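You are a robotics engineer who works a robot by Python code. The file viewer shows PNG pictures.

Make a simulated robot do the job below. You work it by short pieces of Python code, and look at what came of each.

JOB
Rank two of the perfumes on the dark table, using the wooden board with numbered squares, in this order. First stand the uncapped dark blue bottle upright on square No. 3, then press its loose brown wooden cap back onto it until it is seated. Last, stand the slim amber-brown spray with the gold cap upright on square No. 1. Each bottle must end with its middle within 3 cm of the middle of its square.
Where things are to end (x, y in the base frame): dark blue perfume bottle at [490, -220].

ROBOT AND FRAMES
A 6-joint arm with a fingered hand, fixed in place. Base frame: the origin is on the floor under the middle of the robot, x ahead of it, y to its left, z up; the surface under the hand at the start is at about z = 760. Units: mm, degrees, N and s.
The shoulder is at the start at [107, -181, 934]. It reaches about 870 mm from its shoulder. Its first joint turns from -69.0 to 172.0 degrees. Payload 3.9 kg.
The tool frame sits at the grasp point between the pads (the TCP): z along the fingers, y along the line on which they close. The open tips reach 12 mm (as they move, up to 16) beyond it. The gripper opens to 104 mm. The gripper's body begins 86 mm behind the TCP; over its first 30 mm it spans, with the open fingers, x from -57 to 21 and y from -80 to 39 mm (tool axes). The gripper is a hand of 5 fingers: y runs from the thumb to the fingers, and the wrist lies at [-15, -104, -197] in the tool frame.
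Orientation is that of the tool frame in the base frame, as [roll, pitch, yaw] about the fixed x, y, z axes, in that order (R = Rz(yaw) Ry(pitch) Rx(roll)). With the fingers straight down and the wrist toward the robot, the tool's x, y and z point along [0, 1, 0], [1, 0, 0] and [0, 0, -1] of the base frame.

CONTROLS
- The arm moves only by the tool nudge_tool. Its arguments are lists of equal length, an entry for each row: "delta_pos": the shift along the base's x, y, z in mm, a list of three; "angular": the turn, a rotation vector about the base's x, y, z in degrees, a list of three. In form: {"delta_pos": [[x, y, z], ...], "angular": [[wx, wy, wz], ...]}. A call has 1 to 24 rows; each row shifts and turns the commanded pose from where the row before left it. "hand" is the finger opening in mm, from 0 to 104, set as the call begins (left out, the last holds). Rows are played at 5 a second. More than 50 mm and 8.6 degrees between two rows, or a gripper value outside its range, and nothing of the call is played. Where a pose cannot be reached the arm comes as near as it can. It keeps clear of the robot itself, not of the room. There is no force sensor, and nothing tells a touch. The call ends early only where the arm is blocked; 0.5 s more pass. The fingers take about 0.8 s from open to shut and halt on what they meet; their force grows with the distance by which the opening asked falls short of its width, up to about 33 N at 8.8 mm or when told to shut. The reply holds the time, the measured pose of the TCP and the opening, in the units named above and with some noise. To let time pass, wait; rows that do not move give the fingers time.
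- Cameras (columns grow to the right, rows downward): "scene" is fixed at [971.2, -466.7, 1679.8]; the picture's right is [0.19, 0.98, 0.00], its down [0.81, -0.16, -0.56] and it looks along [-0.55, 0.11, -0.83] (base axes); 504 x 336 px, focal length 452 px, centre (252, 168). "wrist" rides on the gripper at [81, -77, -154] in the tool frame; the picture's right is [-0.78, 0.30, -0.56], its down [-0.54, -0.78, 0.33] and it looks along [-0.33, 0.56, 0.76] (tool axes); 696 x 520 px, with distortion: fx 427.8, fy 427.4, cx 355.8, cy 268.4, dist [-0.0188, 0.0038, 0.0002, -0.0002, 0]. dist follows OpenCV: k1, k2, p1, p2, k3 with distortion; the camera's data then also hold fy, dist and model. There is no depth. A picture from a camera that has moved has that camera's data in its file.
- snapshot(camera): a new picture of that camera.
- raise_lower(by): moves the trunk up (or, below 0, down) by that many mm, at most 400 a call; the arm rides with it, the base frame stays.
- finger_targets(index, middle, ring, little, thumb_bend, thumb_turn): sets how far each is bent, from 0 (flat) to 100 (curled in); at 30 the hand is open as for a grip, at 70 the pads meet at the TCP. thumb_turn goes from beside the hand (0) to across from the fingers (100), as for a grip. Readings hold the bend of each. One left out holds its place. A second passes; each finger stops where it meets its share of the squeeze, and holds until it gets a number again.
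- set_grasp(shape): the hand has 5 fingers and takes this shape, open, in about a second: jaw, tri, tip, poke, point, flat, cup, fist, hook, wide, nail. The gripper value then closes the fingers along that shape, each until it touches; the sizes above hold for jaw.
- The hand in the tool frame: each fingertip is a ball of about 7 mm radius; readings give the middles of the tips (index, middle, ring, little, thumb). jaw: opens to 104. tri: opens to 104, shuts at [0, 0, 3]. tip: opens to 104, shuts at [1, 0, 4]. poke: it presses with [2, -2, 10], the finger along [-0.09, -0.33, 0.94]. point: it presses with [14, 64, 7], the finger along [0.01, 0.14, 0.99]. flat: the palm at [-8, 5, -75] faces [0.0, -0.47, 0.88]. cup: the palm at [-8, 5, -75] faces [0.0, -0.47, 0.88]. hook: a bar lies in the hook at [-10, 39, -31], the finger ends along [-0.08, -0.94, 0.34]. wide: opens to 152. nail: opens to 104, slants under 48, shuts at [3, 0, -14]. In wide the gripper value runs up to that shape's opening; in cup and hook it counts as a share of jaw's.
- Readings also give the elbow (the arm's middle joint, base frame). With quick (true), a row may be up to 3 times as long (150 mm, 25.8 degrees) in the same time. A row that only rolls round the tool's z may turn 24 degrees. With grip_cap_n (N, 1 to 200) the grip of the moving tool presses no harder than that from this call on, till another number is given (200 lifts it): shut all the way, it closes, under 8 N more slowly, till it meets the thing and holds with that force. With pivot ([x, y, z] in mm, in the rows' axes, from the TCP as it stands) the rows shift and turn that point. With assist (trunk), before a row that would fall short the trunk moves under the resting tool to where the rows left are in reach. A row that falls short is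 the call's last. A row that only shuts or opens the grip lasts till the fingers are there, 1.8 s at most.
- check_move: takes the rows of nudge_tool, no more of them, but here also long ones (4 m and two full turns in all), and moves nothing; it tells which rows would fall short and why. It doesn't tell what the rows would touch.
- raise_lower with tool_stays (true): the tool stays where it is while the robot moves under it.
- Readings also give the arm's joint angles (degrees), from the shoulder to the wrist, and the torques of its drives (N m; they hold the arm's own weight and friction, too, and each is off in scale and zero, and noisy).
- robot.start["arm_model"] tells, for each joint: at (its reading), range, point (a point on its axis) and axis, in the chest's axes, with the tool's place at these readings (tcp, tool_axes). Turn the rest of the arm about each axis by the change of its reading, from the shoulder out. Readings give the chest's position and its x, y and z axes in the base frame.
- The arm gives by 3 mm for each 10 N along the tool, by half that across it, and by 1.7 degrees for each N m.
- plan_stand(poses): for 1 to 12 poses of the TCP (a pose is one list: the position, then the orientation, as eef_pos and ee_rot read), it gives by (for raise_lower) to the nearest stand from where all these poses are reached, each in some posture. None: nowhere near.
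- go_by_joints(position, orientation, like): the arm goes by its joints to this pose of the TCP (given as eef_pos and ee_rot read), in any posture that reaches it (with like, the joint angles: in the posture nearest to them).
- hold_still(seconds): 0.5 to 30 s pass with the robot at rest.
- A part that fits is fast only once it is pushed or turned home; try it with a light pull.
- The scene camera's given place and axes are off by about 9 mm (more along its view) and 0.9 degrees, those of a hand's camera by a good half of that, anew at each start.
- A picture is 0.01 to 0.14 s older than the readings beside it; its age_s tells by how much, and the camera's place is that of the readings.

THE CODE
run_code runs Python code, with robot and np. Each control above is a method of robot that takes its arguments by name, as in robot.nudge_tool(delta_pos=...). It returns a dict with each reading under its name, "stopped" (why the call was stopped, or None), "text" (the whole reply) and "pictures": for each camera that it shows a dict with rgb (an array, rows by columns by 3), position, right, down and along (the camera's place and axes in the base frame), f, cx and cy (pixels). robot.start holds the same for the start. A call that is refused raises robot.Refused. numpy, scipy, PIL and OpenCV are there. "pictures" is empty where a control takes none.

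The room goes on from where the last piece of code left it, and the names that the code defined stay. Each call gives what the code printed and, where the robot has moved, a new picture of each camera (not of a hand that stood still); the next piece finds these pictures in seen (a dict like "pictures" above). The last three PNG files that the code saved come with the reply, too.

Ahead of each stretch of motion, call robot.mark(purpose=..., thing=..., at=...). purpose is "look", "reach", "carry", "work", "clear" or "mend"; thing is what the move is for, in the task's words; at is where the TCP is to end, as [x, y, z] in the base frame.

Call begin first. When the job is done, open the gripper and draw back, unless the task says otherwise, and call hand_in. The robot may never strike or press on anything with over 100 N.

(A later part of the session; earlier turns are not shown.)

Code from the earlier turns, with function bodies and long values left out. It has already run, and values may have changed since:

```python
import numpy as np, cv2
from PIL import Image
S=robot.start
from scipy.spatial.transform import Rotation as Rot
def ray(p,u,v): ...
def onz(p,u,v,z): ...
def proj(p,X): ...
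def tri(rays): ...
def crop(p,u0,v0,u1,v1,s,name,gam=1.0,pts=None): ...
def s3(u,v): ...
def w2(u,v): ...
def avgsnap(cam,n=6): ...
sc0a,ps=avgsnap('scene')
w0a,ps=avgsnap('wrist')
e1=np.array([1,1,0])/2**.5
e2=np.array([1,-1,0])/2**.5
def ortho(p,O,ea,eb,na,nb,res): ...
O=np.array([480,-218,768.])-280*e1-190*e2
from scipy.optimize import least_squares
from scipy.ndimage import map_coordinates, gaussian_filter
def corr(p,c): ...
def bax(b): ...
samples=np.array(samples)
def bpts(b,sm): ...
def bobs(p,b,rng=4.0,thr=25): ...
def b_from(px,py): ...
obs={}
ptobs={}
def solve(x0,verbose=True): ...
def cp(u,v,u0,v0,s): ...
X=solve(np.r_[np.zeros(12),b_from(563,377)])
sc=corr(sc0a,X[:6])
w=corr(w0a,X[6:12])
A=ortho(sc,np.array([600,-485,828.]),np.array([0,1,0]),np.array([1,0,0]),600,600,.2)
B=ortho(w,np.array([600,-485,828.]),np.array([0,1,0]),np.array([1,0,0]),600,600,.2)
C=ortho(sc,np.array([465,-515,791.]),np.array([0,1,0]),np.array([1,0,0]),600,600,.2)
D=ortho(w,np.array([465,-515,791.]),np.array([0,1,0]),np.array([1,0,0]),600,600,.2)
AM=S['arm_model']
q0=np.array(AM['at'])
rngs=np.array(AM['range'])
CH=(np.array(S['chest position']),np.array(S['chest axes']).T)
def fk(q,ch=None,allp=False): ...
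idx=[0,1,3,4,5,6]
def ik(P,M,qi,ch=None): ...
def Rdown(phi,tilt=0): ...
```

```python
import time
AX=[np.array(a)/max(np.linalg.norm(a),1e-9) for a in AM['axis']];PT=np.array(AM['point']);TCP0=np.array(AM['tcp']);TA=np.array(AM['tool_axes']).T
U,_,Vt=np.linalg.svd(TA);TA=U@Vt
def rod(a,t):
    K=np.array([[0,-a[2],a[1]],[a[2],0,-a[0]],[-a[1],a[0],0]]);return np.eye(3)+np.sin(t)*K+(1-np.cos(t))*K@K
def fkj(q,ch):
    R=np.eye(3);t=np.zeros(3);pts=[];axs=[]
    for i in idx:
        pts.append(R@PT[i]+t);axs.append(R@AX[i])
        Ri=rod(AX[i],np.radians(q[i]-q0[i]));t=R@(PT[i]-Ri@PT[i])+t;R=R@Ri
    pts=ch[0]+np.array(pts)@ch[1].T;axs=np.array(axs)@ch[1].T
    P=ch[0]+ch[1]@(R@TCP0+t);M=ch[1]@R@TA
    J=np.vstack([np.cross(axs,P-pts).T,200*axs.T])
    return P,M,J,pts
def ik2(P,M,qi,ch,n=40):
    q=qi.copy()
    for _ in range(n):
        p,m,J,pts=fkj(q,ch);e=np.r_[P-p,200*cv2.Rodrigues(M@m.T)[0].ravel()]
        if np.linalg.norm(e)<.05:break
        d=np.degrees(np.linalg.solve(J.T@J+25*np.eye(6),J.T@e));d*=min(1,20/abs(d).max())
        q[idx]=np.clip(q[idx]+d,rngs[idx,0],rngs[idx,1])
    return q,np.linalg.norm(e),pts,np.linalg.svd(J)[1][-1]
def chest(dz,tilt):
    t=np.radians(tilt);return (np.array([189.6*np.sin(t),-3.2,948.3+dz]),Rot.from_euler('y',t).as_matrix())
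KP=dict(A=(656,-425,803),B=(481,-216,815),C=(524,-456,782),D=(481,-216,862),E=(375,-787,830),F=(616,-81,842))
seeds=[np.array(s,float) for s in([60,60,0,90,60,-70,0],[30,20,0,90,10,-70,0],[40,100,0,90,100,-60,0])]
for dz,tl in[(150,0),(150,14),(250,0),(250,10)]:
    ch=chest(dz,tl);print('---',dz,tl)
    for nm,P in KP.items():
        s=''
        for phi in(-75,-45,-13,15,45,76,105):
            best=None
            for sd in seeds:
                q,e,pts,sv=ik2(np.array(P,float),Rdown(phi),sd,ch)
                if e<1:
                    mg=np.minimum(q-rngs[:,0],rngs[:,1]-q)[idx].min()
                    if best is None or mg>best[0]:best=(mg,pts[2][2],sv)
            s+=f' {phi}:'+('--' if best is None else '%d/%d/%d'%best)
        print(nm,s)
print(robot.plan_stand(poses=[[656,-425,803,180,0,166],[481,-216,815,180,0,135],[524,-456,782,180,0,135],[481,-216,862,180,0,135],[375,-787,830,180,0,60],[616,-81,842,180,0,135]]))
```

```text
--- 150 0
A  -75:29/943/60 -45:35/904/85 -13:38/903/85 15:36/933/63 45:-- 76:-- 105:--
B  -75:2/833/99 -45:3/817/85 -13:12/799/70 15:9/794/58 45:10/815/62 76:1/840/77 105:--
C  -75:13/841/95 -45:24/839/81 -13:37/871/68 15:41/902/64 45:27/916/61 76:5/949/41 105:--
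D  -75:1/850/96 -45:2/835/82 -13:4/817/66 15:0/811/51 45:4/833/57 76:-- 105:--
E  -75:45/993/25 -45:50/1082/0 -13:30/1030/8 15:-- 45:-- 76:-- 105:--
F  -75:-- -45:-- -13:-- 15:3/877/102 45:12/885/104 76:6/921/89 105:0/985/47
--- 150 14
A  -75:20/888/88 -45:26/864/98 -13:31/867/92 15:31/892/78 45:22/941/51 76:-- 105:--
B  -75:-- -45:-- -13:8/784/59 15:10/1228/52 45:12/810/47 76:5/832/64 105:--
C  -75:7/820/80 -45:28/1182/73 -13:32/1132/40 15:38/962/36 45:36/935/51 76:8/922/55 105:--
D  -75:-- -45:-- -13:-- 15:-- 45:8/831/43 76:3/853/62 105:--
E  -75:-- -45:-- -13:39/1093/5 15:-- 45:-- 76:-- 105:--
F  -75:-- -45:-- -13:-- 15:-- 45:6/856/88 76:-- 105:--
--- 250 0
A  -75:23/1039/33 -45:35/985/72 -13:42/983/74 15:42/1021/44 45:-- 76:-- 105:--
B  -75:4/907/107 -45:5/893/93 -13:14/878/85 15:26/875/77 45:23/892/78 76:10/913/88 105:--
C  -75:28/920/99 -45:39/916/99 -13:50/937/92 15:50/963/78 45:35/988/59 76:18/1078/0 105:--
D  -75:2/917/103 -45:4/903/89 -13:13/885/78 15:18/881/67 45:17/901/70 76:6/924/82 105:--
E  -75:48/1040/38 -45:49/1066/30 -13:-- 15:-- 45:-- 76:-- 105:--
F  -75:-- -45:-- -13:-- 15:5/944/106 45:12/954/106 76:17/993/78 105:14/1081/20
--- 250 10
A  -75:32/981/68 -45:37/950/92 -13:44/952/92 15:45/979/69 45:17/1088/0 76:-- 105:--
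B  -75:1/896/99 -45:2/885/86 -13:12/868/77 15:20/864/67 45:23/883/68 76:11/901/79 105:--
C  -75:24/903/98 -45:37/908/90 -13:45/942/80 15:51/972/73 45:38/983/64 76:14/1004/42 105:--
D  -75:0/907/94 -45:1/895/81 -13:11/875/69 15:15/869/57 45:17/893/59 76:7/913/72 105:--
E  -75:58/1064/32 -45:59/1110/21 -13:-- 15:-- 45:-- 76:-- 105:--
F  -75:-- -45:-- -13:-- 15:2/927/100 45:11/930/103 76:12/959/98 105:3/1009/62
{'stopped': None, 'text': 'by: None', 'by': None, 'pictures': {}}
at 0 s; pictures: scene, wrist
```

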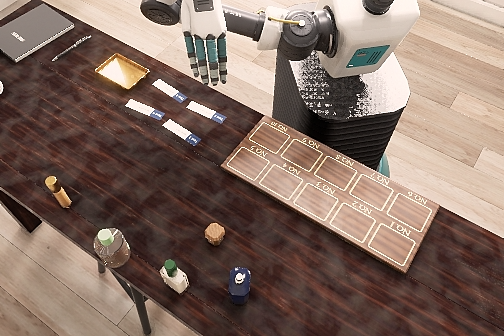

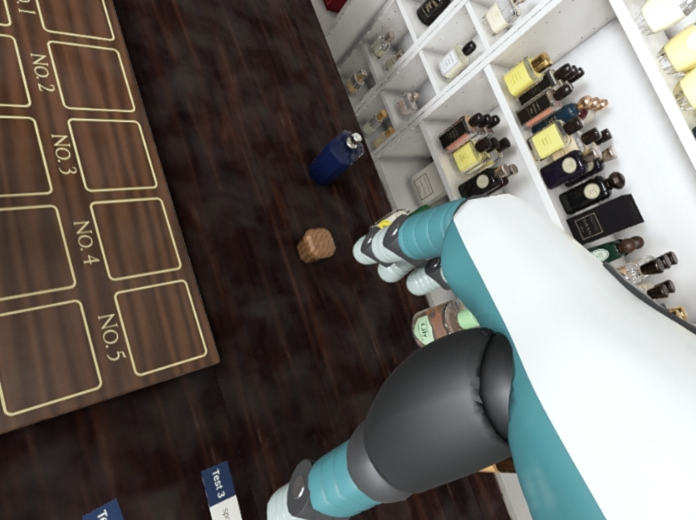

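```python
P0=np.array(S['eef_pos'])
for tl_end in(0,12,22):
    q=q0.copy();print('tilt end',tl_end)
    for f in np.linspace(0,1,6):
        ch=chest(230*f,22.2+(tl_end-22.2)*f);q,e,pts,sv=ik2(P0,Rdown(0),q,ch);print(round(230*f),q.round(0),round(e,1),pts[2].round(0),round(sv))
    for f in np.linspace(0,1,7)[1:]:
        q,e,pts,sv=ik2(P0+(np.array([654,-425,900])-P0)*f,Rdown(-13*f),q,ch);print('  go',q.round(0),round(e,1),pts[2].round(0),round(sv))
def eul(M): return Rot.from_matrix(M).as_euler('xyz',degrees=True)
def pose(P,M): return [float(v) for v in np.r_[P,eul(M)]]
print(robot.plan_stand(poses=[pose(KP['A'],Rdown(-13)),pose(KP['B'],Rdown(45)),pose(KP['C'],Rdown(42)),pose(KP['D'],Rdown(45)),pose((481,-216,900),Rdown(45)),pose((375,-787,805),Rdown(-60)),pose((616,-81,820),Rdown(55))])['text'])
```

```text
tilt end 0
0 [  97.   98.    0.  122.  119. -115.   37.] 12.5 [  69. -508.  978.] 1
46 [ 77. 114.   0. 130. 115. -95.  32.] 49.3 [  83. -511. 1021.] 4
92 [ 70. 108.   0. 138. 107. -94.  38.] 87.9 [  98. -512. 1059.] 7
138 [ 61. 103.   0. 144. 101. -94.  42.] 113.6 [ 110. -510. 1093.] 9
184 [ 49.  98.   0. 144.  96. -94.  47.] 127.0 [ 119. -506. 1118.] 11
230 [ 32.  93.   0. 144.  90. -94.  51.] 126.6 [ 119. -500. 1131.] 13
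  go [ 15.  86.   0. 138.  78. -92.  48.] 84.5 [ 116. -486. 1074.] 15
  go [  9.  75.   0. 135.  68. -83.  41.] 92.2 [  68. -511. 1205.] 14
  go [ -3.  86.   0. 123.  59. -62.  46.] 0.0 [  66. -511. 1153.] 6
  go [-34. 122.   0. 110.  56. -24.  76.] 0.0 [ 160. -461. 1311.] 42
  go [-49. 136.   0.  95.  51. -10.  94.] 0.0 [ 238. -409. 1315.] 23
  go [-62. 147.   0.  79.  75.  -2.  85.] 14.2 [ 298. -361. 1283.] 6
tilt end 12
0 [  97.   98.    0.  122.  119. -115.   37.] 12.5 [  69. -508.  978.] 1
46 [ 80. 115.   0. 130. 117. -95.  31.] 49.2 [  83. -510. 1021.] 3
92 [ 77. 111.   0. 138. 109. -93.  37.] 90.8 [  97. -512. 1062.] 5
138 [ 71. 107.   0. 144. 103. -93.  41.] 122.1 [ 114. -512. 1099.] 7
184 [ 64. 102.   0. 144.  99. -93.  47.] 147.0 [ 130. -510. 1131.] 9
230 [ 54.  98.   0. 144.  95. -93.  52.] 163.0 [ 143. -506. 1156.] 11
  go [ 35.  89.   0. 144.  85. -93.  52.] 115.2 [ 159. -494. 1096.] 13
  go [  30.   68.    0.  140.   72. -100.   44.] 109.1 [ 109. -512. 1162.] 3
  go [ 25.  64.   0. 128.  58. -92.  37.] 50.5 [ 108. -510. 1133.] 1
  go [ 27.  55.   0. 117.  45. -87.  29.] 0.0 [ 155. -453.  997.] 37
  go [ 40.  35.   0. 101.  29. -92.  15.] 0.0 [ 231. -373.  949.] 71
  go [ 50.  26.   0.  83.  18. -85.   8.] 0.0 [ 285. -326.  957.] 91
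tilt end 22
0 [  97.   98.    0.  122.  119. -115.   37.] 12.5 [  69. -508.  978.] 1
46 [ 83. 116.   0. 130. 118. -95.  31.] 50.4 [  85. -510. 1021.] 2
92 [ 82. 113.   0. 138. 111. -94.  36.] 91.9 [  98. -511. 1064.] 4
138 [ 80. 109.   0. 144. 105. -94.  40.] 127.8 [ 117. -512. 1103.] 6
184 [ 76. 106.   0. 144. 102. -94.  46.] 160.4 [ 137. -511. 1139.] 7
230 [ 71. 102.   0. 144.  98. -94.  51.] 188.9 [ 156. -510. 1171.] 9
  go [ 54.  93.   0. 144.  90. -94.  55.] 141.2 [ 186. -501. 1121.] 12
  go [ 35.  85.   0. 142.  77. -94.  53.] 99.3 [ 183. -483. 1051.] 13
  go [ 17.  96.   0. 136.  71. -61.  51.] 104.5 [ 144. -503. 1091.] 6
  go [ 16.  87.   0. 124.  58. -61.  49.] 16.3 [ 143. -496. 1066.] 13
  go [-12. 119.   0. 111.  51. -26.  80.] 0.0 [ 222. -469. 1284.] 47
  go [-28. 134.   0.  96.  44. -12. 101.] 0.0 [ 303. -417. 1293.] 28
by: 200.0
at 0 s; pictures: scene, wrist
```

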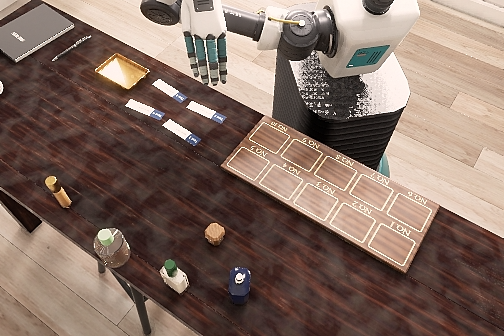

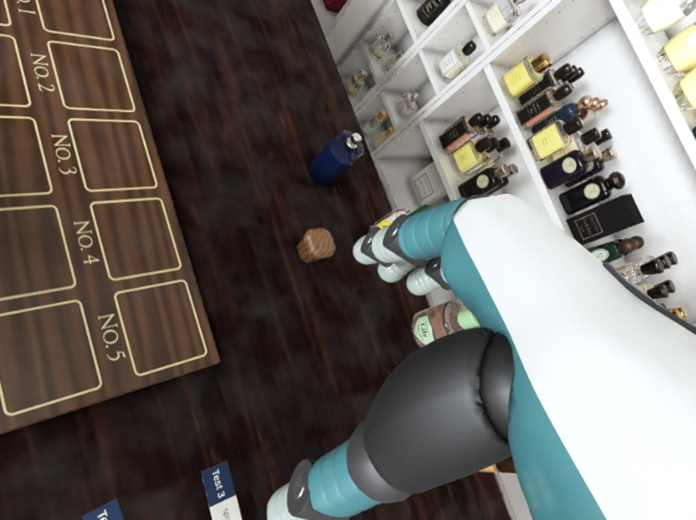

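```python
def Rof(e): return Rot.from_euler('xyz',e,degrees=True).as_matrix()
def sim(path,q,ch,show=1):
    for i,(P,M) in enumerate(path):
        q,e,pts,sv=ik2(np.array(P,float),M,q,ch)
        if show and (i%show==0 or i==len(path)-1):print('  ',np.round(P),q.round(0),'e',round(e,1),'elbow',pts[2].round(0),'sv',round(sv))
    return q
def lin(Pa,Ma,Pb,Mb,n):
    rv=Rot.from_matrix(Mb@Ma.T).as_rotvec()
    return [(np.array(Pa)+(np.array(Pb)-Pa)*f,Rot.from_rotvec(rv*f).as_matrix()@Ma) for f in np.linspace(0,1,n+1)[1:]]
Pm,Mm,_,_=fkj(q0,CH);off=Pm-P0;print(off)
for P1,M1 in[((610,-412,940),Rdown(-13,-12)),((640,-420,900),Rdown(-13,-8))]:
    print(P1)
    q=sim([(p+off,m) for p,m in lin(P0,Rof(S['ee_rot']),P1,M1,8)],q0.copy(),CH)
    for tl_end in(0,22):
        qq=q.copy()
        for f in np.linspace(0,1,5):
            ch=chest(220*f,22.2+(tl_end-22.2)*f);qq,e,pts,sv=ik2(np.array(P1)+off,M1,qq,ch);print('    raise',tl_end,round(220*f),qq.round(0),round(e,1),pts[2].round(0),round(sv))
```

```text
[-2.12692  4.6075   3.94547]
(610, -412, 940)
   [ 329. -403. 1048.] [  92.   96.    0.  124.  112. -114.   38.] e 1.1 elbow [  78. -509.  978.] sv 1
   [ 369. -403. 1033.] [  88.   90.    0.  126.  104. -112.   40.] e 4.5 elbow [  70. -506.  991.] sv 8
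   [ 409. -404. 1018.] [  78.   93.    0.  126.   98. -103.   40.] e 1.0 elbow [ 112. -512.  968.] sv 0
   [ 449. -405. 1003.] [  81.   75.    0.  125.   83. -114.   40.] e 0.0 elbow [ 196. -501.  916.] sv 17
   [ 488. -405.  989.] [  82.   61.    0.  123.   68. -115.   36.] e 33.3 elbow [ 260. -471.  879.] sv 28
   [ 528. -406.  974.] [  82.   49.    0.  119.   52. -115.   28.] e 48.7 elbow [ 309. -432.  852.] sv 37
   [ 568. -407.  959.] [  82.   40.    0.  113.   37. -115.   20.] e 37.9 elbow [ 341. -394.  833.] sv 47
   [ 608. -407.  944.] [  82.   33.    0.  107.   26. -115.   14.] e 9.3 elbow [ 362. -362.  821.] sv 57
    raise 0 0 [  82.   33.    0.  107.   26. -115.   14.] 8.2 [ 360. -364.  821.] 57
    raise 0 55 [  66.   35.    0.  109.   26. -108.   17.] 0.0 [ 317. -370.  840.] 58
    raise 0 110 [ 52.  34.   0. 108.  24. -99.  17.] 0.0 [ 277. -366.  866.] 64
    raise 0 165 [ 41.  31.   0. 104.  21. -90.  16.] 0.0 [ 243. -354.  897.] 74
    raise 0 220 [ 31.  28.   0.  98.  17. -81.  14.] 0.0 [ 215. -336.  935.] 86
    raise 22 0 [  82.   33.    0.  107.   26. -115.   14.] 8.2 [ 360. -364.  821.] 57
    raise 22 55 [  70.   38.    0.  113.   30. -109.   20.] 0.0 [ 319. -386.  837.] 51
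    raise 22 110 [  58.   42.    0.  116.   32. -100.   24.] 0.0 [ 277. -402.  864.] 48
    raise 22 165 [ 48.  43.   0. 117.  30. -91.  27.] 0.0 [ 240. -408.  897.] 49
    raise 22 220 [ 40.  42.   0. 116.  27. -83.  27.] 0.0 [ 212. -403.  931.] 54
(640, -420, 900)
   [ 333. -404. 1043.] [  89.   99.    0.  125.  113. -109.   37.] e 24.9 elbow [ 119. -512.  962.] sv 10
   [ 376. -405. 1023.] [  85.   90.    0.  126.  102. -110.   40.] e 10.4 elbow [  54. -500. 1011.] sv 15
   [ 420. -407. 1003.] [ 72.  96.   0. 126.  98. -97.  39.] e 3.2 elbow [ 135. -512.  951.] sv 5
   [ 464. -409.  983.] [ 57. 106.   0. 124.  96. -79.  39.] e 0.0 elbow [  80. -499. 1025.] sv 20
   [ 507. -410.  964.] [ 42. 117.   0. 122.  96. -61.  42.] e 0.0 elbow [  84. -477. 1084.] sv 35
   [ 551. -412.  944.] [ 29. 125.   0. 118.  95. -47.  46.] e 0.0 elbow [ 112. -451. 1128.] sv 42
   [ 594. -414.  924.] [ 18. 133.   0. 113.  94. -36.  51.] e 0.0 elbow [ 154. -424. 1156.] sv 38
   [ 638. -415.  904.] [  7. 139.   0. 106.  93. -27.  57.] e 0.0 elbow [ 202. -397. 1168.] sv 30
    raise 0 0 [  7. 139.   0. 107.  93. -27.  57.] 0.0 [ 202. -397. 1169.] 30
    raise 0 55 [ -7. 136.   0. 106.  74. -23.  72.] 0.0 [ 212. -412. 1200.] 33
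    raise 0 110 [-23. 135.   0. 103.  55. -18.  89.] 0.0 [ 227. -416. 1230.] 34
    raise 0 165 [-40. 136.   0.  95.  33. -13. 113.] 0.0 [ 246. -411. 1258.] 31
    raise 0 220 [-58. 140.   0.  78. -15.  -3. 165.] 0.2 [ 267. -394. 1280.] 0
    raise 22 0 [  7. 139.   0. 107.  93. -27.  57.] 0.0 [ 202. -397. 1169.] 30
    raise 22 55 [  2. 132.   0. 110.  73. -27.  71.] 0.0 [ 210. -426. 1189.] 38
    raise 22 110 [ -4. 127.   0. 110.  55. -26.  83.] 0.0 [ 222. -444. 1213.] 45
    raise 22 165 [-13. 125.   0. 108.  38. -24.  98.] 0.0 [ 239. -451. 1241.] 48
    raise 22 220 [-22. 126.   0. 103.  19. -20. 117.] 0.0 [ 262. -450. 1273.] 44
at 0 s; pictures: none, as the robot has not moved
```

```python
up=[np.array(s,float) for s in([10,135,0,110,90,-30,50],[20,130,0,130,120,-40,30],[0,140,0,90,130,-40,0])]
for dz,tl in[(0,22.2),(-60,26),(80,15)]:
    ch=chest(dz,tl);print('---',dz,tl)
    for nm,P in KP.items():
        s=''
        for phi in(-75,-45,-13,15,45,60,76,105):
            best=None
            for sd in up:
                q,e,pts,sv=ik2(np.array(P,float),Rdown(phi),sd,ch)
                if e<1 and q[1]>95:
                    mg=np.minimum(q-rngs[:,0],rngs[:,1]-q)[idx].min()
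                    if best is None or mg>best[0]:best=(mg,pts[2][2],sv)
            s+=f' {phi}:'+('--' if best is None else '%d/%d/%d'%best)
        print(nm,s)
for P1,M1 in[((600,-412,1030),Rdown(-10,-30)),((620,-412,1000),Rdown(-10,-28)),((580,-412,1040),Rdown(-10,-35))]:
    q,e,pts,sv=ik2(np.array(P1)+off,M1,np.array([85,40,0,110,30,-110,15.]),CH);print(P1,q.round(0),round(e,1),pts[2].round(0),round(sv))
    print('   joint path',[ (fkj(q0+(q-q0)*f,CH)[0].round(0).tolist(),round(fkj(q0+(q-q0)*f,CH)[3][2][2])) for f in(.25,.5,.75)])
    for tl_end in(0,22):
        qq=q.copy()
        for f in np.linspace(0,1,5)[1:]:
            ch=chest(210*f,22.2+(tl_end-22.2)*f);qq,e,pts,sv=ik2(np.array(P1)+off,M1,qq,ch);print('    raise',tl_end,round(210*f),qq.round(0),round(e,1),pts[2].round(0),round(sv))
```

```text
--- 0 22.2
A  -75:-- -45:-- -13:4/1143/19 15:-- 45:-- 60:-- 76:-- 105:--
B  -75:-- -45:-- -13:-- 15:-- 45:-- 60:-- 76:-- 105:--
C  -75:15/1128/60 -45:18/1004/33 -13:-- 15:-- 45:18/1069/21 60:-- 76:-- 105:--
D  -75:-- -45:-- -13:-- 15:-- 45:-- 60:-- 76:-- 105:--
E  -75:-- -45:-- -13:-- 15:-- 45:-- 60:-- 76:-- 105:--
F  -75:-- -45:-- -13:-- 15:-- 45:-- 60:-- 76:-- 105:--
--- -60 26
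A  -75:-- -45:-- -13:0/1110/23 15:-- 45:-- 60:-- 76:-- 105:--
B  -75:-- -45:-- -13:-- 15:-- 45:-- 60:-- 76:-- 105:--
C  -75:13/1090/60 -45:18/967/33 -13:-- 15:-- 45:19/1019/25 60:-- 76:-- 105:--
D  -75:-- -45:-- -13:-- 15:-- 45:-- 60:-- 76:-- 105:--
E  -75:-- -45:-- -13:38/955/8 15:-- 45:-- 60:-- 76:-- 105:--
F  -75:-- -45:-- -13:-- 15:-- 45:-- 60:-- 76:-- 105:--
--- 80 15
A  -75:-- -45:-- -13:5/1178/18 15:-- 45:-- 60:-- 76:-- 105:--
B  -75:-- -45:-- -13:0/1246/62 15:3/1188/49 45:8/1209/17 60:-- 76:-- 105:--
C  -75:12/1188/63 -45:24/1118/57 -13:-- 15:-- 45:-- 60:-- 76:-- 105:--
D  -75:-- -45:-- -13:-- 15:1/1221/49 45:-- 60:-- 76:-- 105:--
E  -75:-- -45:-- -13:-- 15:-- 45:-- 60:-- 76:-- 105:--
F  -75:-- -45:-- -13:-- 15:-- 45:-- 60:-- 76:-- 105:--
(600, -412, 1030) [  85.   40.    0.  114.   32. -107.   17.] 0.0 [ 347. -392.  845.] 49
   joint path [([379.0, -434.0, 1069.0], 970), ([464.0, -445.0, 1067.0], 927), ([539.0, -436.0, 1056.0], 883)]
    raise 0 52 [ 66.  44.   0. 118.  34. -97.  22.] 0.0 [ 291. -413.  863.] 45
    raise 0 105 [ 50.  45.   0. 118.  31. -87.  25.] 0.0 [ 244. -417.  887.] 46
    raise 0 158 [ 37.  43.   0. 117.  26. -79.  24.] 0.0 [ 208. -407.  913.] 53
    raise 0 210 [ 26.  38.   0. 113.  21. -71.  22.] 0.0 [ 179. -387.  940.] 66
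    raise 22 52 [ 70.  50.   0. 121.  38. -96.  27.] 0.0 [ 286. -434.  867.] 37
    raise 22 105 [ 53.  62.   0. 126.  40. -80.  38.] 0.0 [ 212. -473.  922.] 21
    raise 22 158 [ 31.  79.   0. 127.  36. -59.  56.] 8.2 [ 168. -490.  988.] 11
    raise 22 210 [ 25.  72.   0. 127.  28. -57.  54.] 13.3 [ 133. -511. 1115.] 16
(620, -412, 1000) [  82.   38.    0.  112.   30. -104.   16.] 0.0 [ 348. -384.  827.] 53
   joint path [([385.0, -435.0, 1067.0], 969), ([476.0, -447.0, 1060.0], 922), ([556.0, -438.0, 1039.0], 872)]
    raise 0 52 [ 65.  40.   0. 115.  30. -95.  20.] 0.0 [ 298. -396.  846.] 52
    raise 0 105 [ 50.  40.   0. 114.  27. -86.  21.] 0.0 [ 257. -395.  870.] 56
    raise 0 158 [ 38.  37.   0. 111.  23. -78.  20.] 0.0 [ 223. -382.  898.] 66
    raise 0 210 [ 28.  33.   0. 107.  19. -69.  18.] 0.0 [ 194. -362.  929.] 79
    raise 22 52 [ 68.  45.   0. 118.  34. -95.  23.] 0.0 [ 297. -415.  848.] 45
    raise 22 105 [ 55.  51.   0. 121.  34. -84.  30.] 0.0 [ 244. -440.  883.] 37
    raise 22 158 [ 43.  55.   0. 123.  31. -73.  36.] 0.0 [ 202. -453.  927.] 33
    raise 22 210 [ 33.  54.   0. 122.  25. -65.  38.] 0.0 [ 175. -450.  963.] 36
(580, -412, 1040) [  80.   49.    0.  121.   38. -101.   25.] 0.0 [ 307. -430.  843.] 36
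   joint path [([375.0, -426.0, 1064.0], 976), ([456.0, -433.0, 1063.0], 935), ([525.0, -425.0, 1057.0], 889)]
    raise 0 52 [ 58.  58.   0. 125.  39. -86.  33.] 0.0 [ 231. -461.  879.] 27
    raise 0 105 [ 40.  60.   0. 125.  34. -75.  38.] 0.0 [ 180. -467.  916.] 24
    raise 0 158 [ 27.  54.   0. 123.  27. -69.  36.] 0.0 [ 156. -450.  935.] 35
    raise 0 210 [ 18.  46.   0. 118.  20. -63.  31.] 0.0 [ 138. -419.  950.] 52
    raise 22 52 [ 54.  76.   0. 128.  46. -73.  46.] 0.0 [ 176. -502.  935.] 3
    raise 22 105 [ 54.  59.   0. 131.  42. -83.  37.] 42.9 [ 156. -506.  994.] 5
    raise 22 158 [ 43.  59.   0. 135.  40. -75.  36.] 81.8 [ 147. -506. 1036.] 6
    raise 22 210 [ 29.  62.   0. 138.  41. -61.  35.] 140.9 [ 133. -508. 1096.] 10
at 0 s; pictures: none, as the robot has not moved
```

```python
robot.mark(purpose="reach",thing="dark blue bottle",at=[656,-425,800])
r=robot.raise_lower(by=240)
print(r['text'])
```

```text
time_s: 3.6
eef_pos: [289.2, -406.8, 1297.1]
ee_rot: [179.8, 0.1, 90.0]
finger_gap: 103.6
shape: jaw
bend: [30.0, 30.0, 30.0, 30.0, 30.0, 97.0]
fingertips: [[5.3, 57.5, 3.3], [-11.4, 58.9, 3.7], [-28.3, 58.8, 0.2], [-42.9, 56.9, -19.5], [-0.3, -59.4, 2.0]]
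joint angles: [69.6, 86.9, 0.0, 124.0, 104.8, -115.5, 37.9]
joint torques: [3.56, 6.05, -0.03, -2.49, -0.76, 0.65, -0.04]
elbow: [51.3, -512.1, 1228.0]
trunk travel left (down, up): [-311.0, 146.0]
chest position: [-14.4, -5.4, 1205.9]
chest axes: [[0.9984, 0.0003, -0.0572], [-0.0001, 1.0, 0.0035], [0.0572, -0.0035, 0.9984]]
at 4 s; pictures: scene, wrist
```

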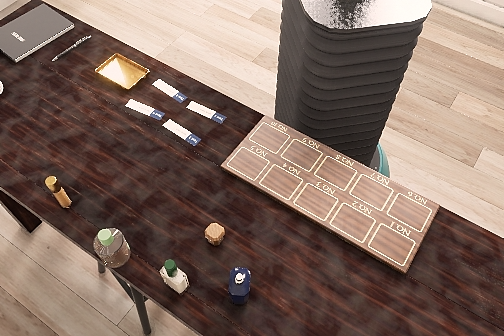

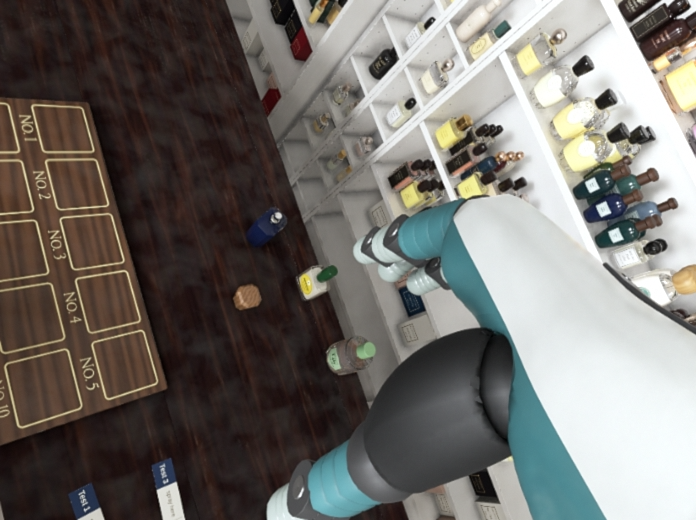

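```python
def chof(r): 
    M=np.array(r['chest axes']).T;U,_,Vt=np.linalg.svd(M);return (np.array(r['chest position']),U@Vt)
ch=chof(r);qc=np.array(r['joint angles']);print(fkj(qc,ch)[0],r['eef_pos'])
w1,_=avgsnap('wrist',4)
obs['w1']=(w1,'w',bobs(corr(w1,X[6:12]),X[12:20]))
X=solve(X)
KP=dict(A=(656,-425,800),A2=(656,-425,890),B=(481,-216,812),C=(524,-456,780),D=(481,-216,855),D2=(481,-216,900),E=(375,-787,805),E2=(375,-787,890),F=(616,-81,817),F2=(616,-81,900))
for nm,P in KP.items():
    s=''
    for phi in(-75,-60,-45,-13,15,30,45,60,76):
        best=None
        for sd in seeds:
            q,e,pts,sv=ik2(np.array(P,float),Rdown(phi),sd,ch)
            if e<1 and q[1]<97:
                mg=np.minimum(q-rngs[:,0],rngs[:,1]-q)[idx].min()
                if best is None or mg>best[0]:best=(mg,pts[2][2],sv)
        s+=f' {phi}:'+('--' if best is None else '%d/%d/%d'%best)
    print(nm,s)
```

```text
[ 287.65285012 -403.62748782 1299.75705338] [289.2, -406.8, 1297.1]
scene [ 3.34 -2.66 12.12 -0.2   0.16 -0.31] [4.57 4.1  4.58 0.2  0.21 0.26]
wrist [ 1.12 -0.03  1.48 -0.33  0.26 -0.01] [2.99 2.81 2.88 0.17 0.1  0.22]
board [ 479.69 -217.17  771.2    45.08   94.28   95.1    40.59   33.41] [3.27 3.16 2.72 0.28 0.33 0.34 0.15 0.13]
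sc0 240 med|r| 0.03 rms 0.05
w0 157 med|r| 0.08 rms 0.11
w1 189 med|r| 0.08 rms 0.11
nozzle0 [ 653.1 -424.   850. ] [3.5 3.4 2.8] [[0.0, 0.0], [0.0, 0.0]]
cap0 [ 522.2 -455.2  796. ] [3.4 3.3 3.1] [[-0.1, -0.0], [-0.0, -0.0]]
A  -75:-- -60:27/1032/39 -45:35/1007/57 -13:41/1003/62 15:28/1058/21 30:-- 45:-- 60:-- 76:--
A2  -75:30/1067/43 -60:33/1034/64 -45:36/1017/76 -13:42/1014/78 15:40/1049/52 30:30/1101/20 45:-- 60:-- 76:--
B  -75:4/914/111 -60:5/906/102 -45:6/899/96 -13:14/885/89 15:26/882/82 30:27/888/81 45:23/897/83 60:18/908/88 76:11/920/93
C  -75:30/931/97 -60:36/923/101 -45:41/922/101 -13:50/939/96 15:49/964/78 30:43/978/68 45:34/996/54 60:26/1026/32 76:--
D  -75:3/923/107 -60:3/915/100 -45:5/908/94 -13:13/891/83 15:21/888/74 30:20/894/73 45:18/905/76 60:13/917/81 76:6/929/87
D2  -75:3/936/103 -60:2/927/97 -45:4/919/90 -13:13/902/77 15:13/897/66 30:13/904/65 45:12/916/69 60:9/929/75 76:2/942/82
E  -75:36/1037/31 -60:40/1041/32 -45:37/1054/24 -13:-- 15:-- 30:-- 45:-- 60:-- 76:--
E2  -75:48/1063/35 -60:56/1080/31 -45:54/1095/26 -13:-- 15:-- 30:-- 45:-- 60:-- 76:--
F  -75:-- -60:-- -45:-- -13:1/957/95 15:6/950/105 30:10/954/108 45:13/963/99 60:16/981/83 76:17/1012/60
F2  -75:-- -60:-- -45:-- -13:-- 15:5/972/107 30:9/974/108 45:12/983/106 60:15/999/94 76:13/1025/76
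at 4 s; pictures: none, as the robot has not moved
```

```python
Pg=np.array([652,-424,905.]);Mg=Rdown(-13.5)
qg,e,pts,sv=ik2(Pg,Mg,np.array([45,20,0,80,15,-80,5.]),ch);print(qg.round(1),e)
for f in np.linspace(0,1,9):
    P,M,J,pts=fkj(qc+(qg-qc)*f,ch);print(P.round(0),M[:,2].round(2),pts[2].round(0))
print(eul(Mg))
```

```text
[ 50.2  20.2   0.   63.5  12.2 -74.8   3.8] 0.00039767310846119074
[ 288. -404. 1300.] [ 0.01 -0.   -1.  ] [  52. -514. 1225.]
[ 354. -420. 1306.] [ 0.12  0.1  -0.99] [  95. -508. 1202.]
[ 420. -441. 1296.] [ 0.21  0.19 -0.96] [ 136. -495. 1177.]
[ 483. -461. 1268.] [ 0.27  0.23 -0.94] [ 173. -475. 1150.]
[ 540. -476. 1220.] [ 0.29  0.24 -0.93] [ 204. -449. 1121.]
[ 588. -483. 1154.] [ 0.27  0.22 -0.94] [ 230. -418. 1093.]
[ 624. -477. 1075.] [ 0.21  0.17 -0.96] [ 250. -382. 1064.]
[ 645. -458.  990.] [ 0.12  0.1  -0.99] [ 264. -341. 1038.]
[ 652. -424.  905.] [ 0. -0. -1.] [ 271. -297. 1014.]
[180.    0.   76.5]
at 4 s; pictures: none, as the robot has not moved
```

```python
r=robot.set_grasp(shape="tri");print(r['fingertips'],r['finger_gap'])
r=robot.go_by_joints(position=Pg.tolist(),orientation=[180,0,76.5],like=qg.tolist())
print(r['text'])
```

```text
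[[9.0, 58.0, 2.9], [-8.7, 59.7, 4.3], [-24.4, -7.4, -52.5], [-37.0, -9.1, -55.0], [-0.3, -59.4, 2.0]] 102.1
time_s: 8.5
eef_pos: [652.3, -423.9, 905.7]
ee_rot: [179.9, 0.1, 76.6]
finger_gap: 102.1
shape: tri
bend: [31.0, 30.0, 95.0, 96.0, 30.0, 97.0]
fingertips: [[9.0, 58.0, 2.9], [-8.7, 59.7, 4.3], [-25.0, -7.0, -55.4], [-35.7, -7.9, -62.0], [-0.8, -59.7, 2.0]]
joint angles: [49.5, 20.4, 0.0, 65.5, 12.2, -75.7, 4.0]
joint torques: [12.58, 6.52, -0.06, 7.41, -0.75, 0.79, 0.05]
elbow: [269.5, -299.0, 1011.8]
trunk travel left (down, up): [-311.0, 146.0]
chest position: [-11.6, -3.2, 1206.8]
chest axes: [[0.9982, 0.0002, -0.0595], [0.0, 1.0, 0.0031], [0.0595, -0.0031, 0.9982]]
at 8 s; pictures: scene, wrist
```

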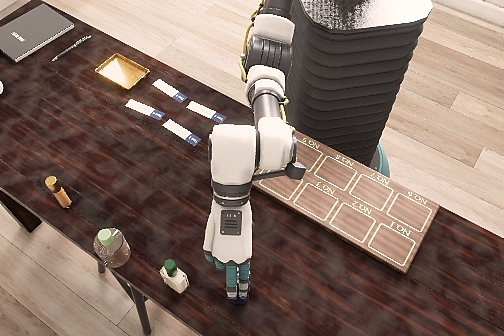

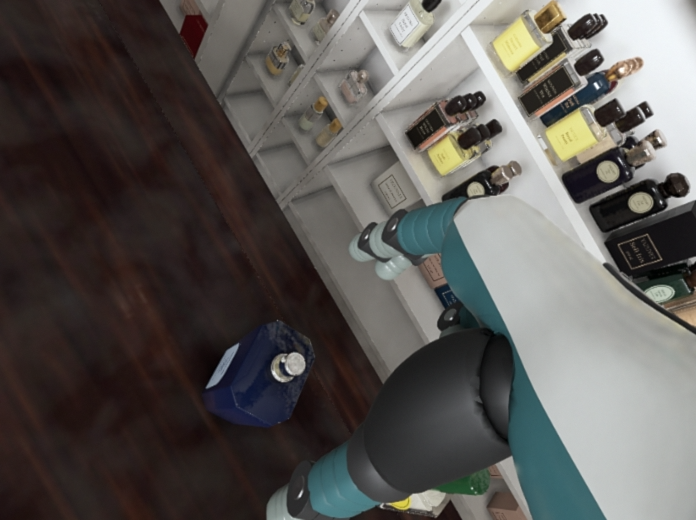

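```python
r2=r;ch=chof(r)
w2p,_=avgsnap('wrist',6);s2p,_=avgsnap('scene',4)
def tool2base(r,p): return np.array(r['eef_pos'])+np.atleast_2d(p)@Rof(r['ee_rot']).T
w=corr(w2p,X[6:12]);sc=corr(s2p,X[:6])
crop(w,190,305,330,440,8,'a.png',0.55)
tp=tool2base(r,r['fingertips']+[[-25,10,-21],[0,0,0]]);print(proj(w,tp).round(0))
crop(w,330,200,500,370,6,'b.png',0.7,proj(w,tp))
crop(sc,190,220,280,320,10,'c.png',0.7,proj(sc,tp))
```

```text
[[371. 237.]
 [396. 255.]
 [494. 367.]
 [530. 381.]
 [303. 493.]
 [434. 343.]
 [354. 346.]]
at 8 s; pictures: a.png, b.png, c.png
```

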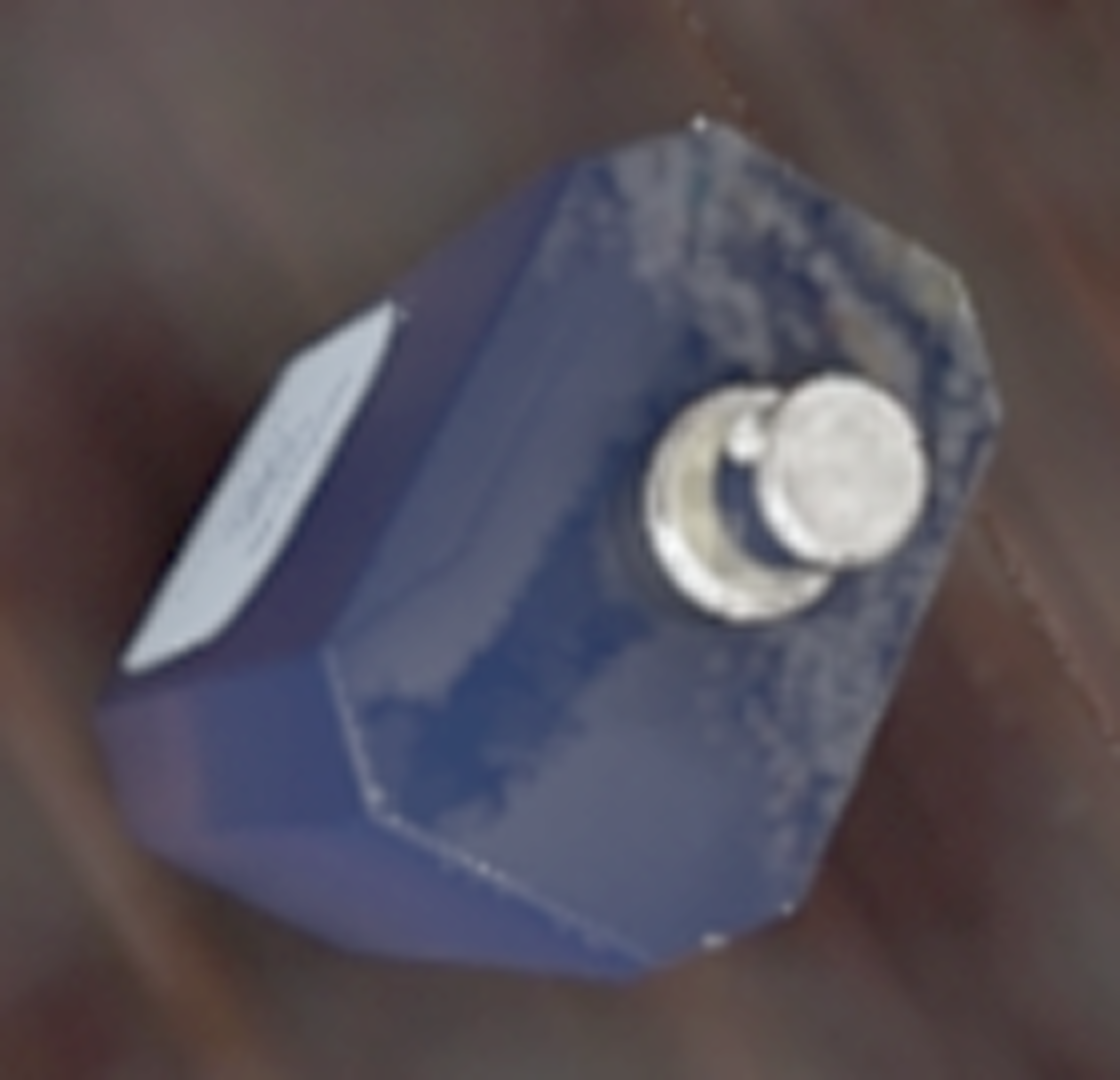

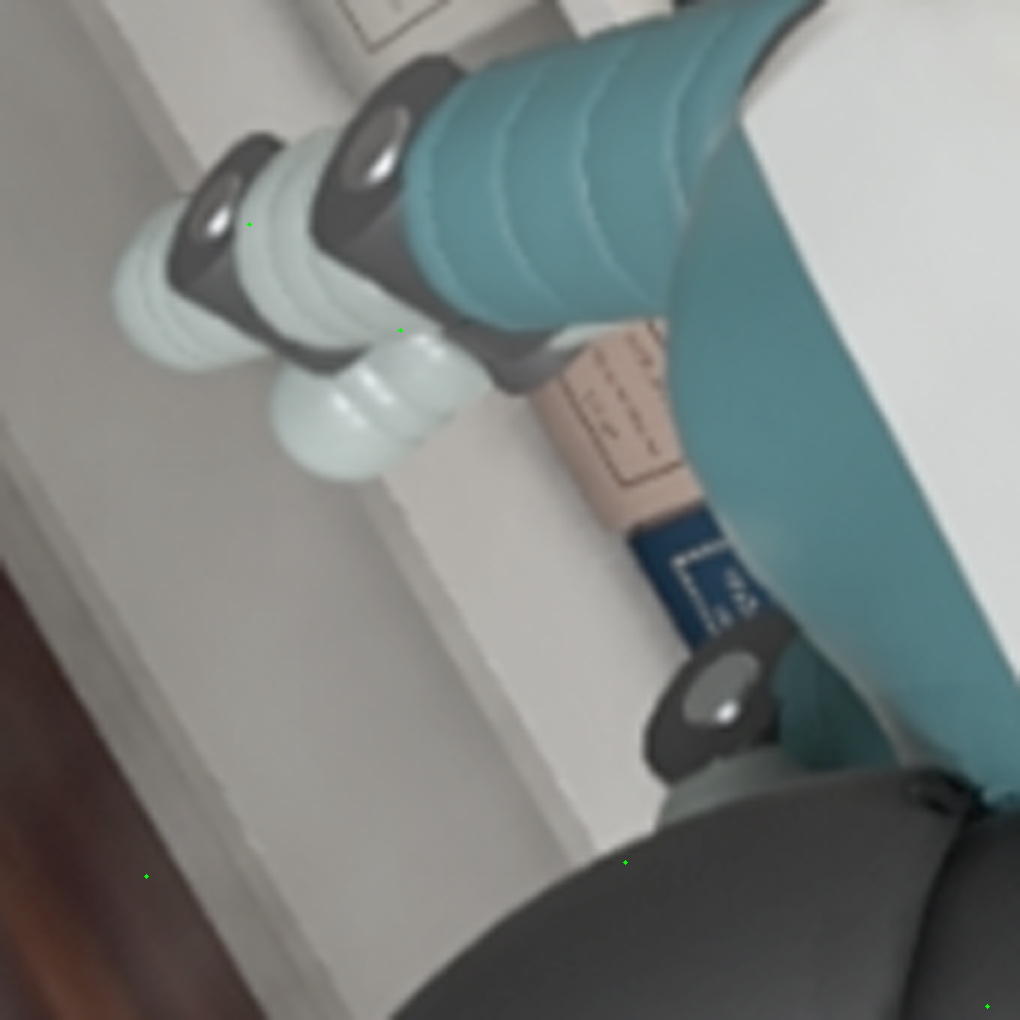

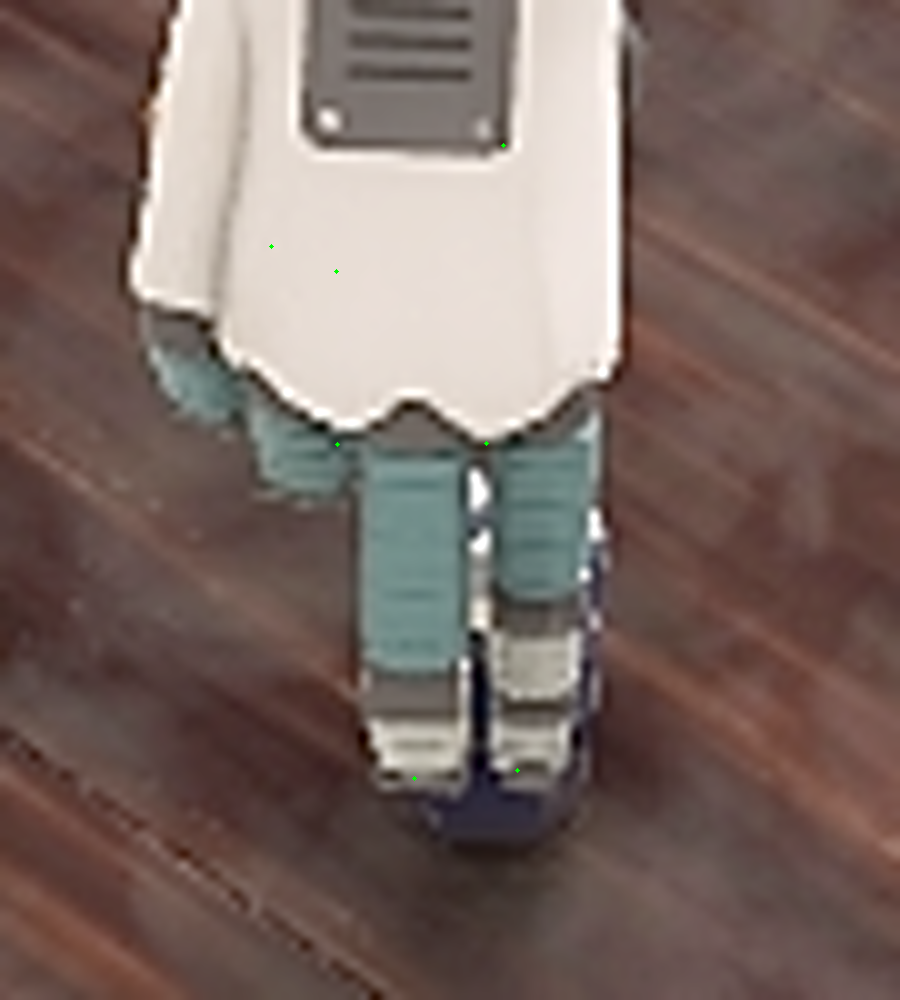

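```python
print(proj(w2p,tp).round(1))
crop(w2p,250,440,380,520,8,'a.png',1,proj(w2p,tp))
crop(w2p,335,205,435,295,10,'b.png',1,proj(w2p,tp))
crop(w0a,335,205,455,305,9,'c.png',1,proj(w0a,tool2base(S,S['fingertips'])))
print(proj(w0a,tool2base(S,S['fingertips'])).round(1))
```

```text
[[375.2 239.6]
 [400.  257. ]
 [498.3 368.9]
 [534.1 382.5]
 [308.6 494.1]
 [437.9 345.2]
 [358.5 347.4]]
[[378.9 245.1]
 [403.  260.9]
 [430.3 275.8]
 [476.5 281.6]
 [307.4 490.2]]
at 8 s; pictures: a.png, b.png, c.png
```

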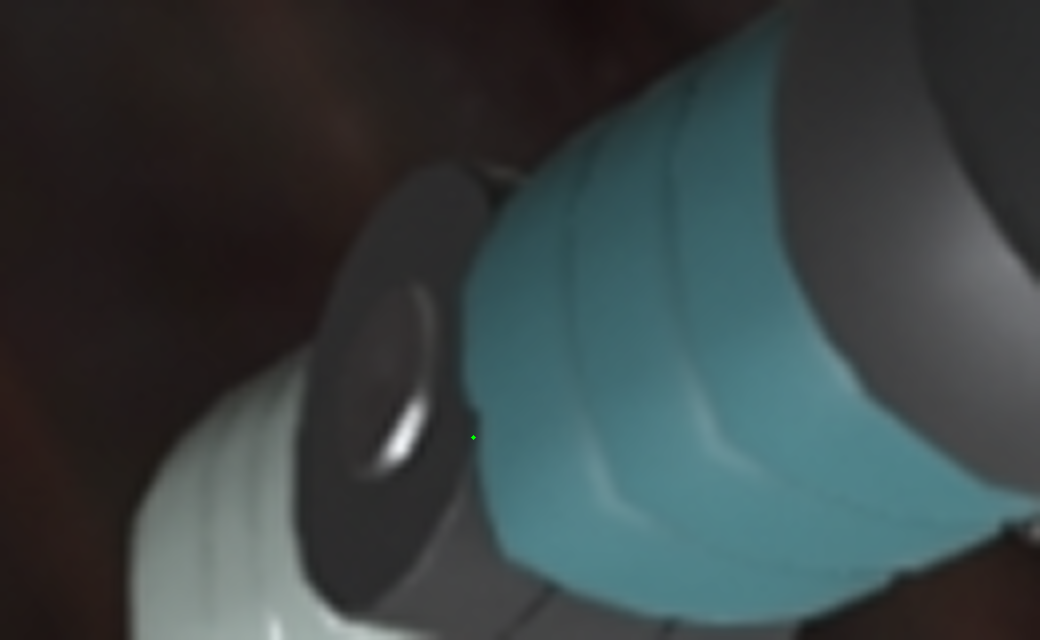

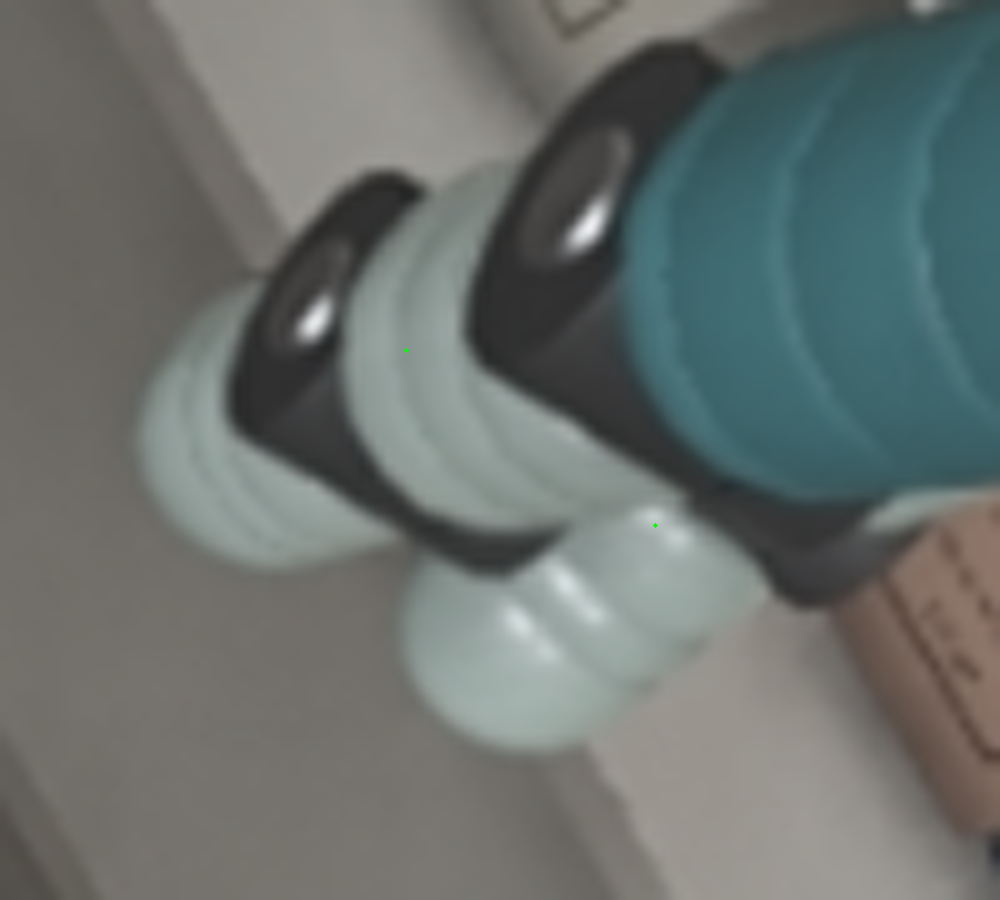

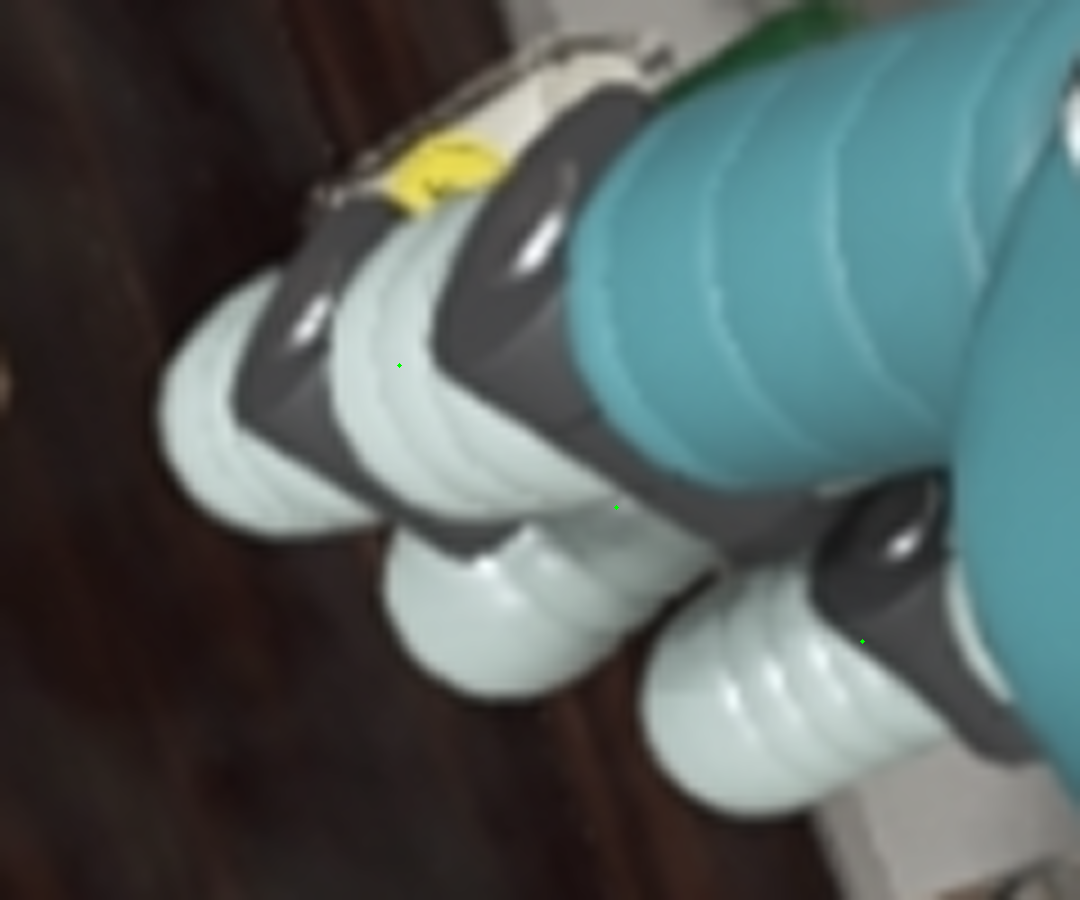

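```python
def circ(im,p,P,rad,u0,v0,s,col=(255,0,0)):
    for x in np.atleast_2d(P):
        u,v=proj(p,x)[0];d=np.linalg.norm(x-p['position'])
        cv2.circle(im,(int(round(((u-u0+.5)*s-.5)*16)),int(round(((v-v0+.5)*s-.5)*16))),int(rad/d*p['f']*s*16),col,1,cv2.LINE_AA,4)
    return im
sc=corr(sc0a,X[:6])
t0=tool2base(S,S['fingertips']);print(proj(sc,t0).round(1))
a=circ(crop(sc,180,50,235,95,18,'a.png'),sc,t0[:4],7,180,50,18);Image.fromarray(a).save('a.png')
sc=corr(s2p,X[:6])
a=circ(crop(sc,215,270,260,315,20,'b.png'),sc,tp[:2],7,215,270,20);Image.fromarray(a).save('b.png')
```

```text
[[221.3  81.7]
 [212.6  83.5]
 [203.5  83.3]
 [194.6  76. ]
 [209.9  40.8]]
at 8 s; pictures: a.png, b.png
```

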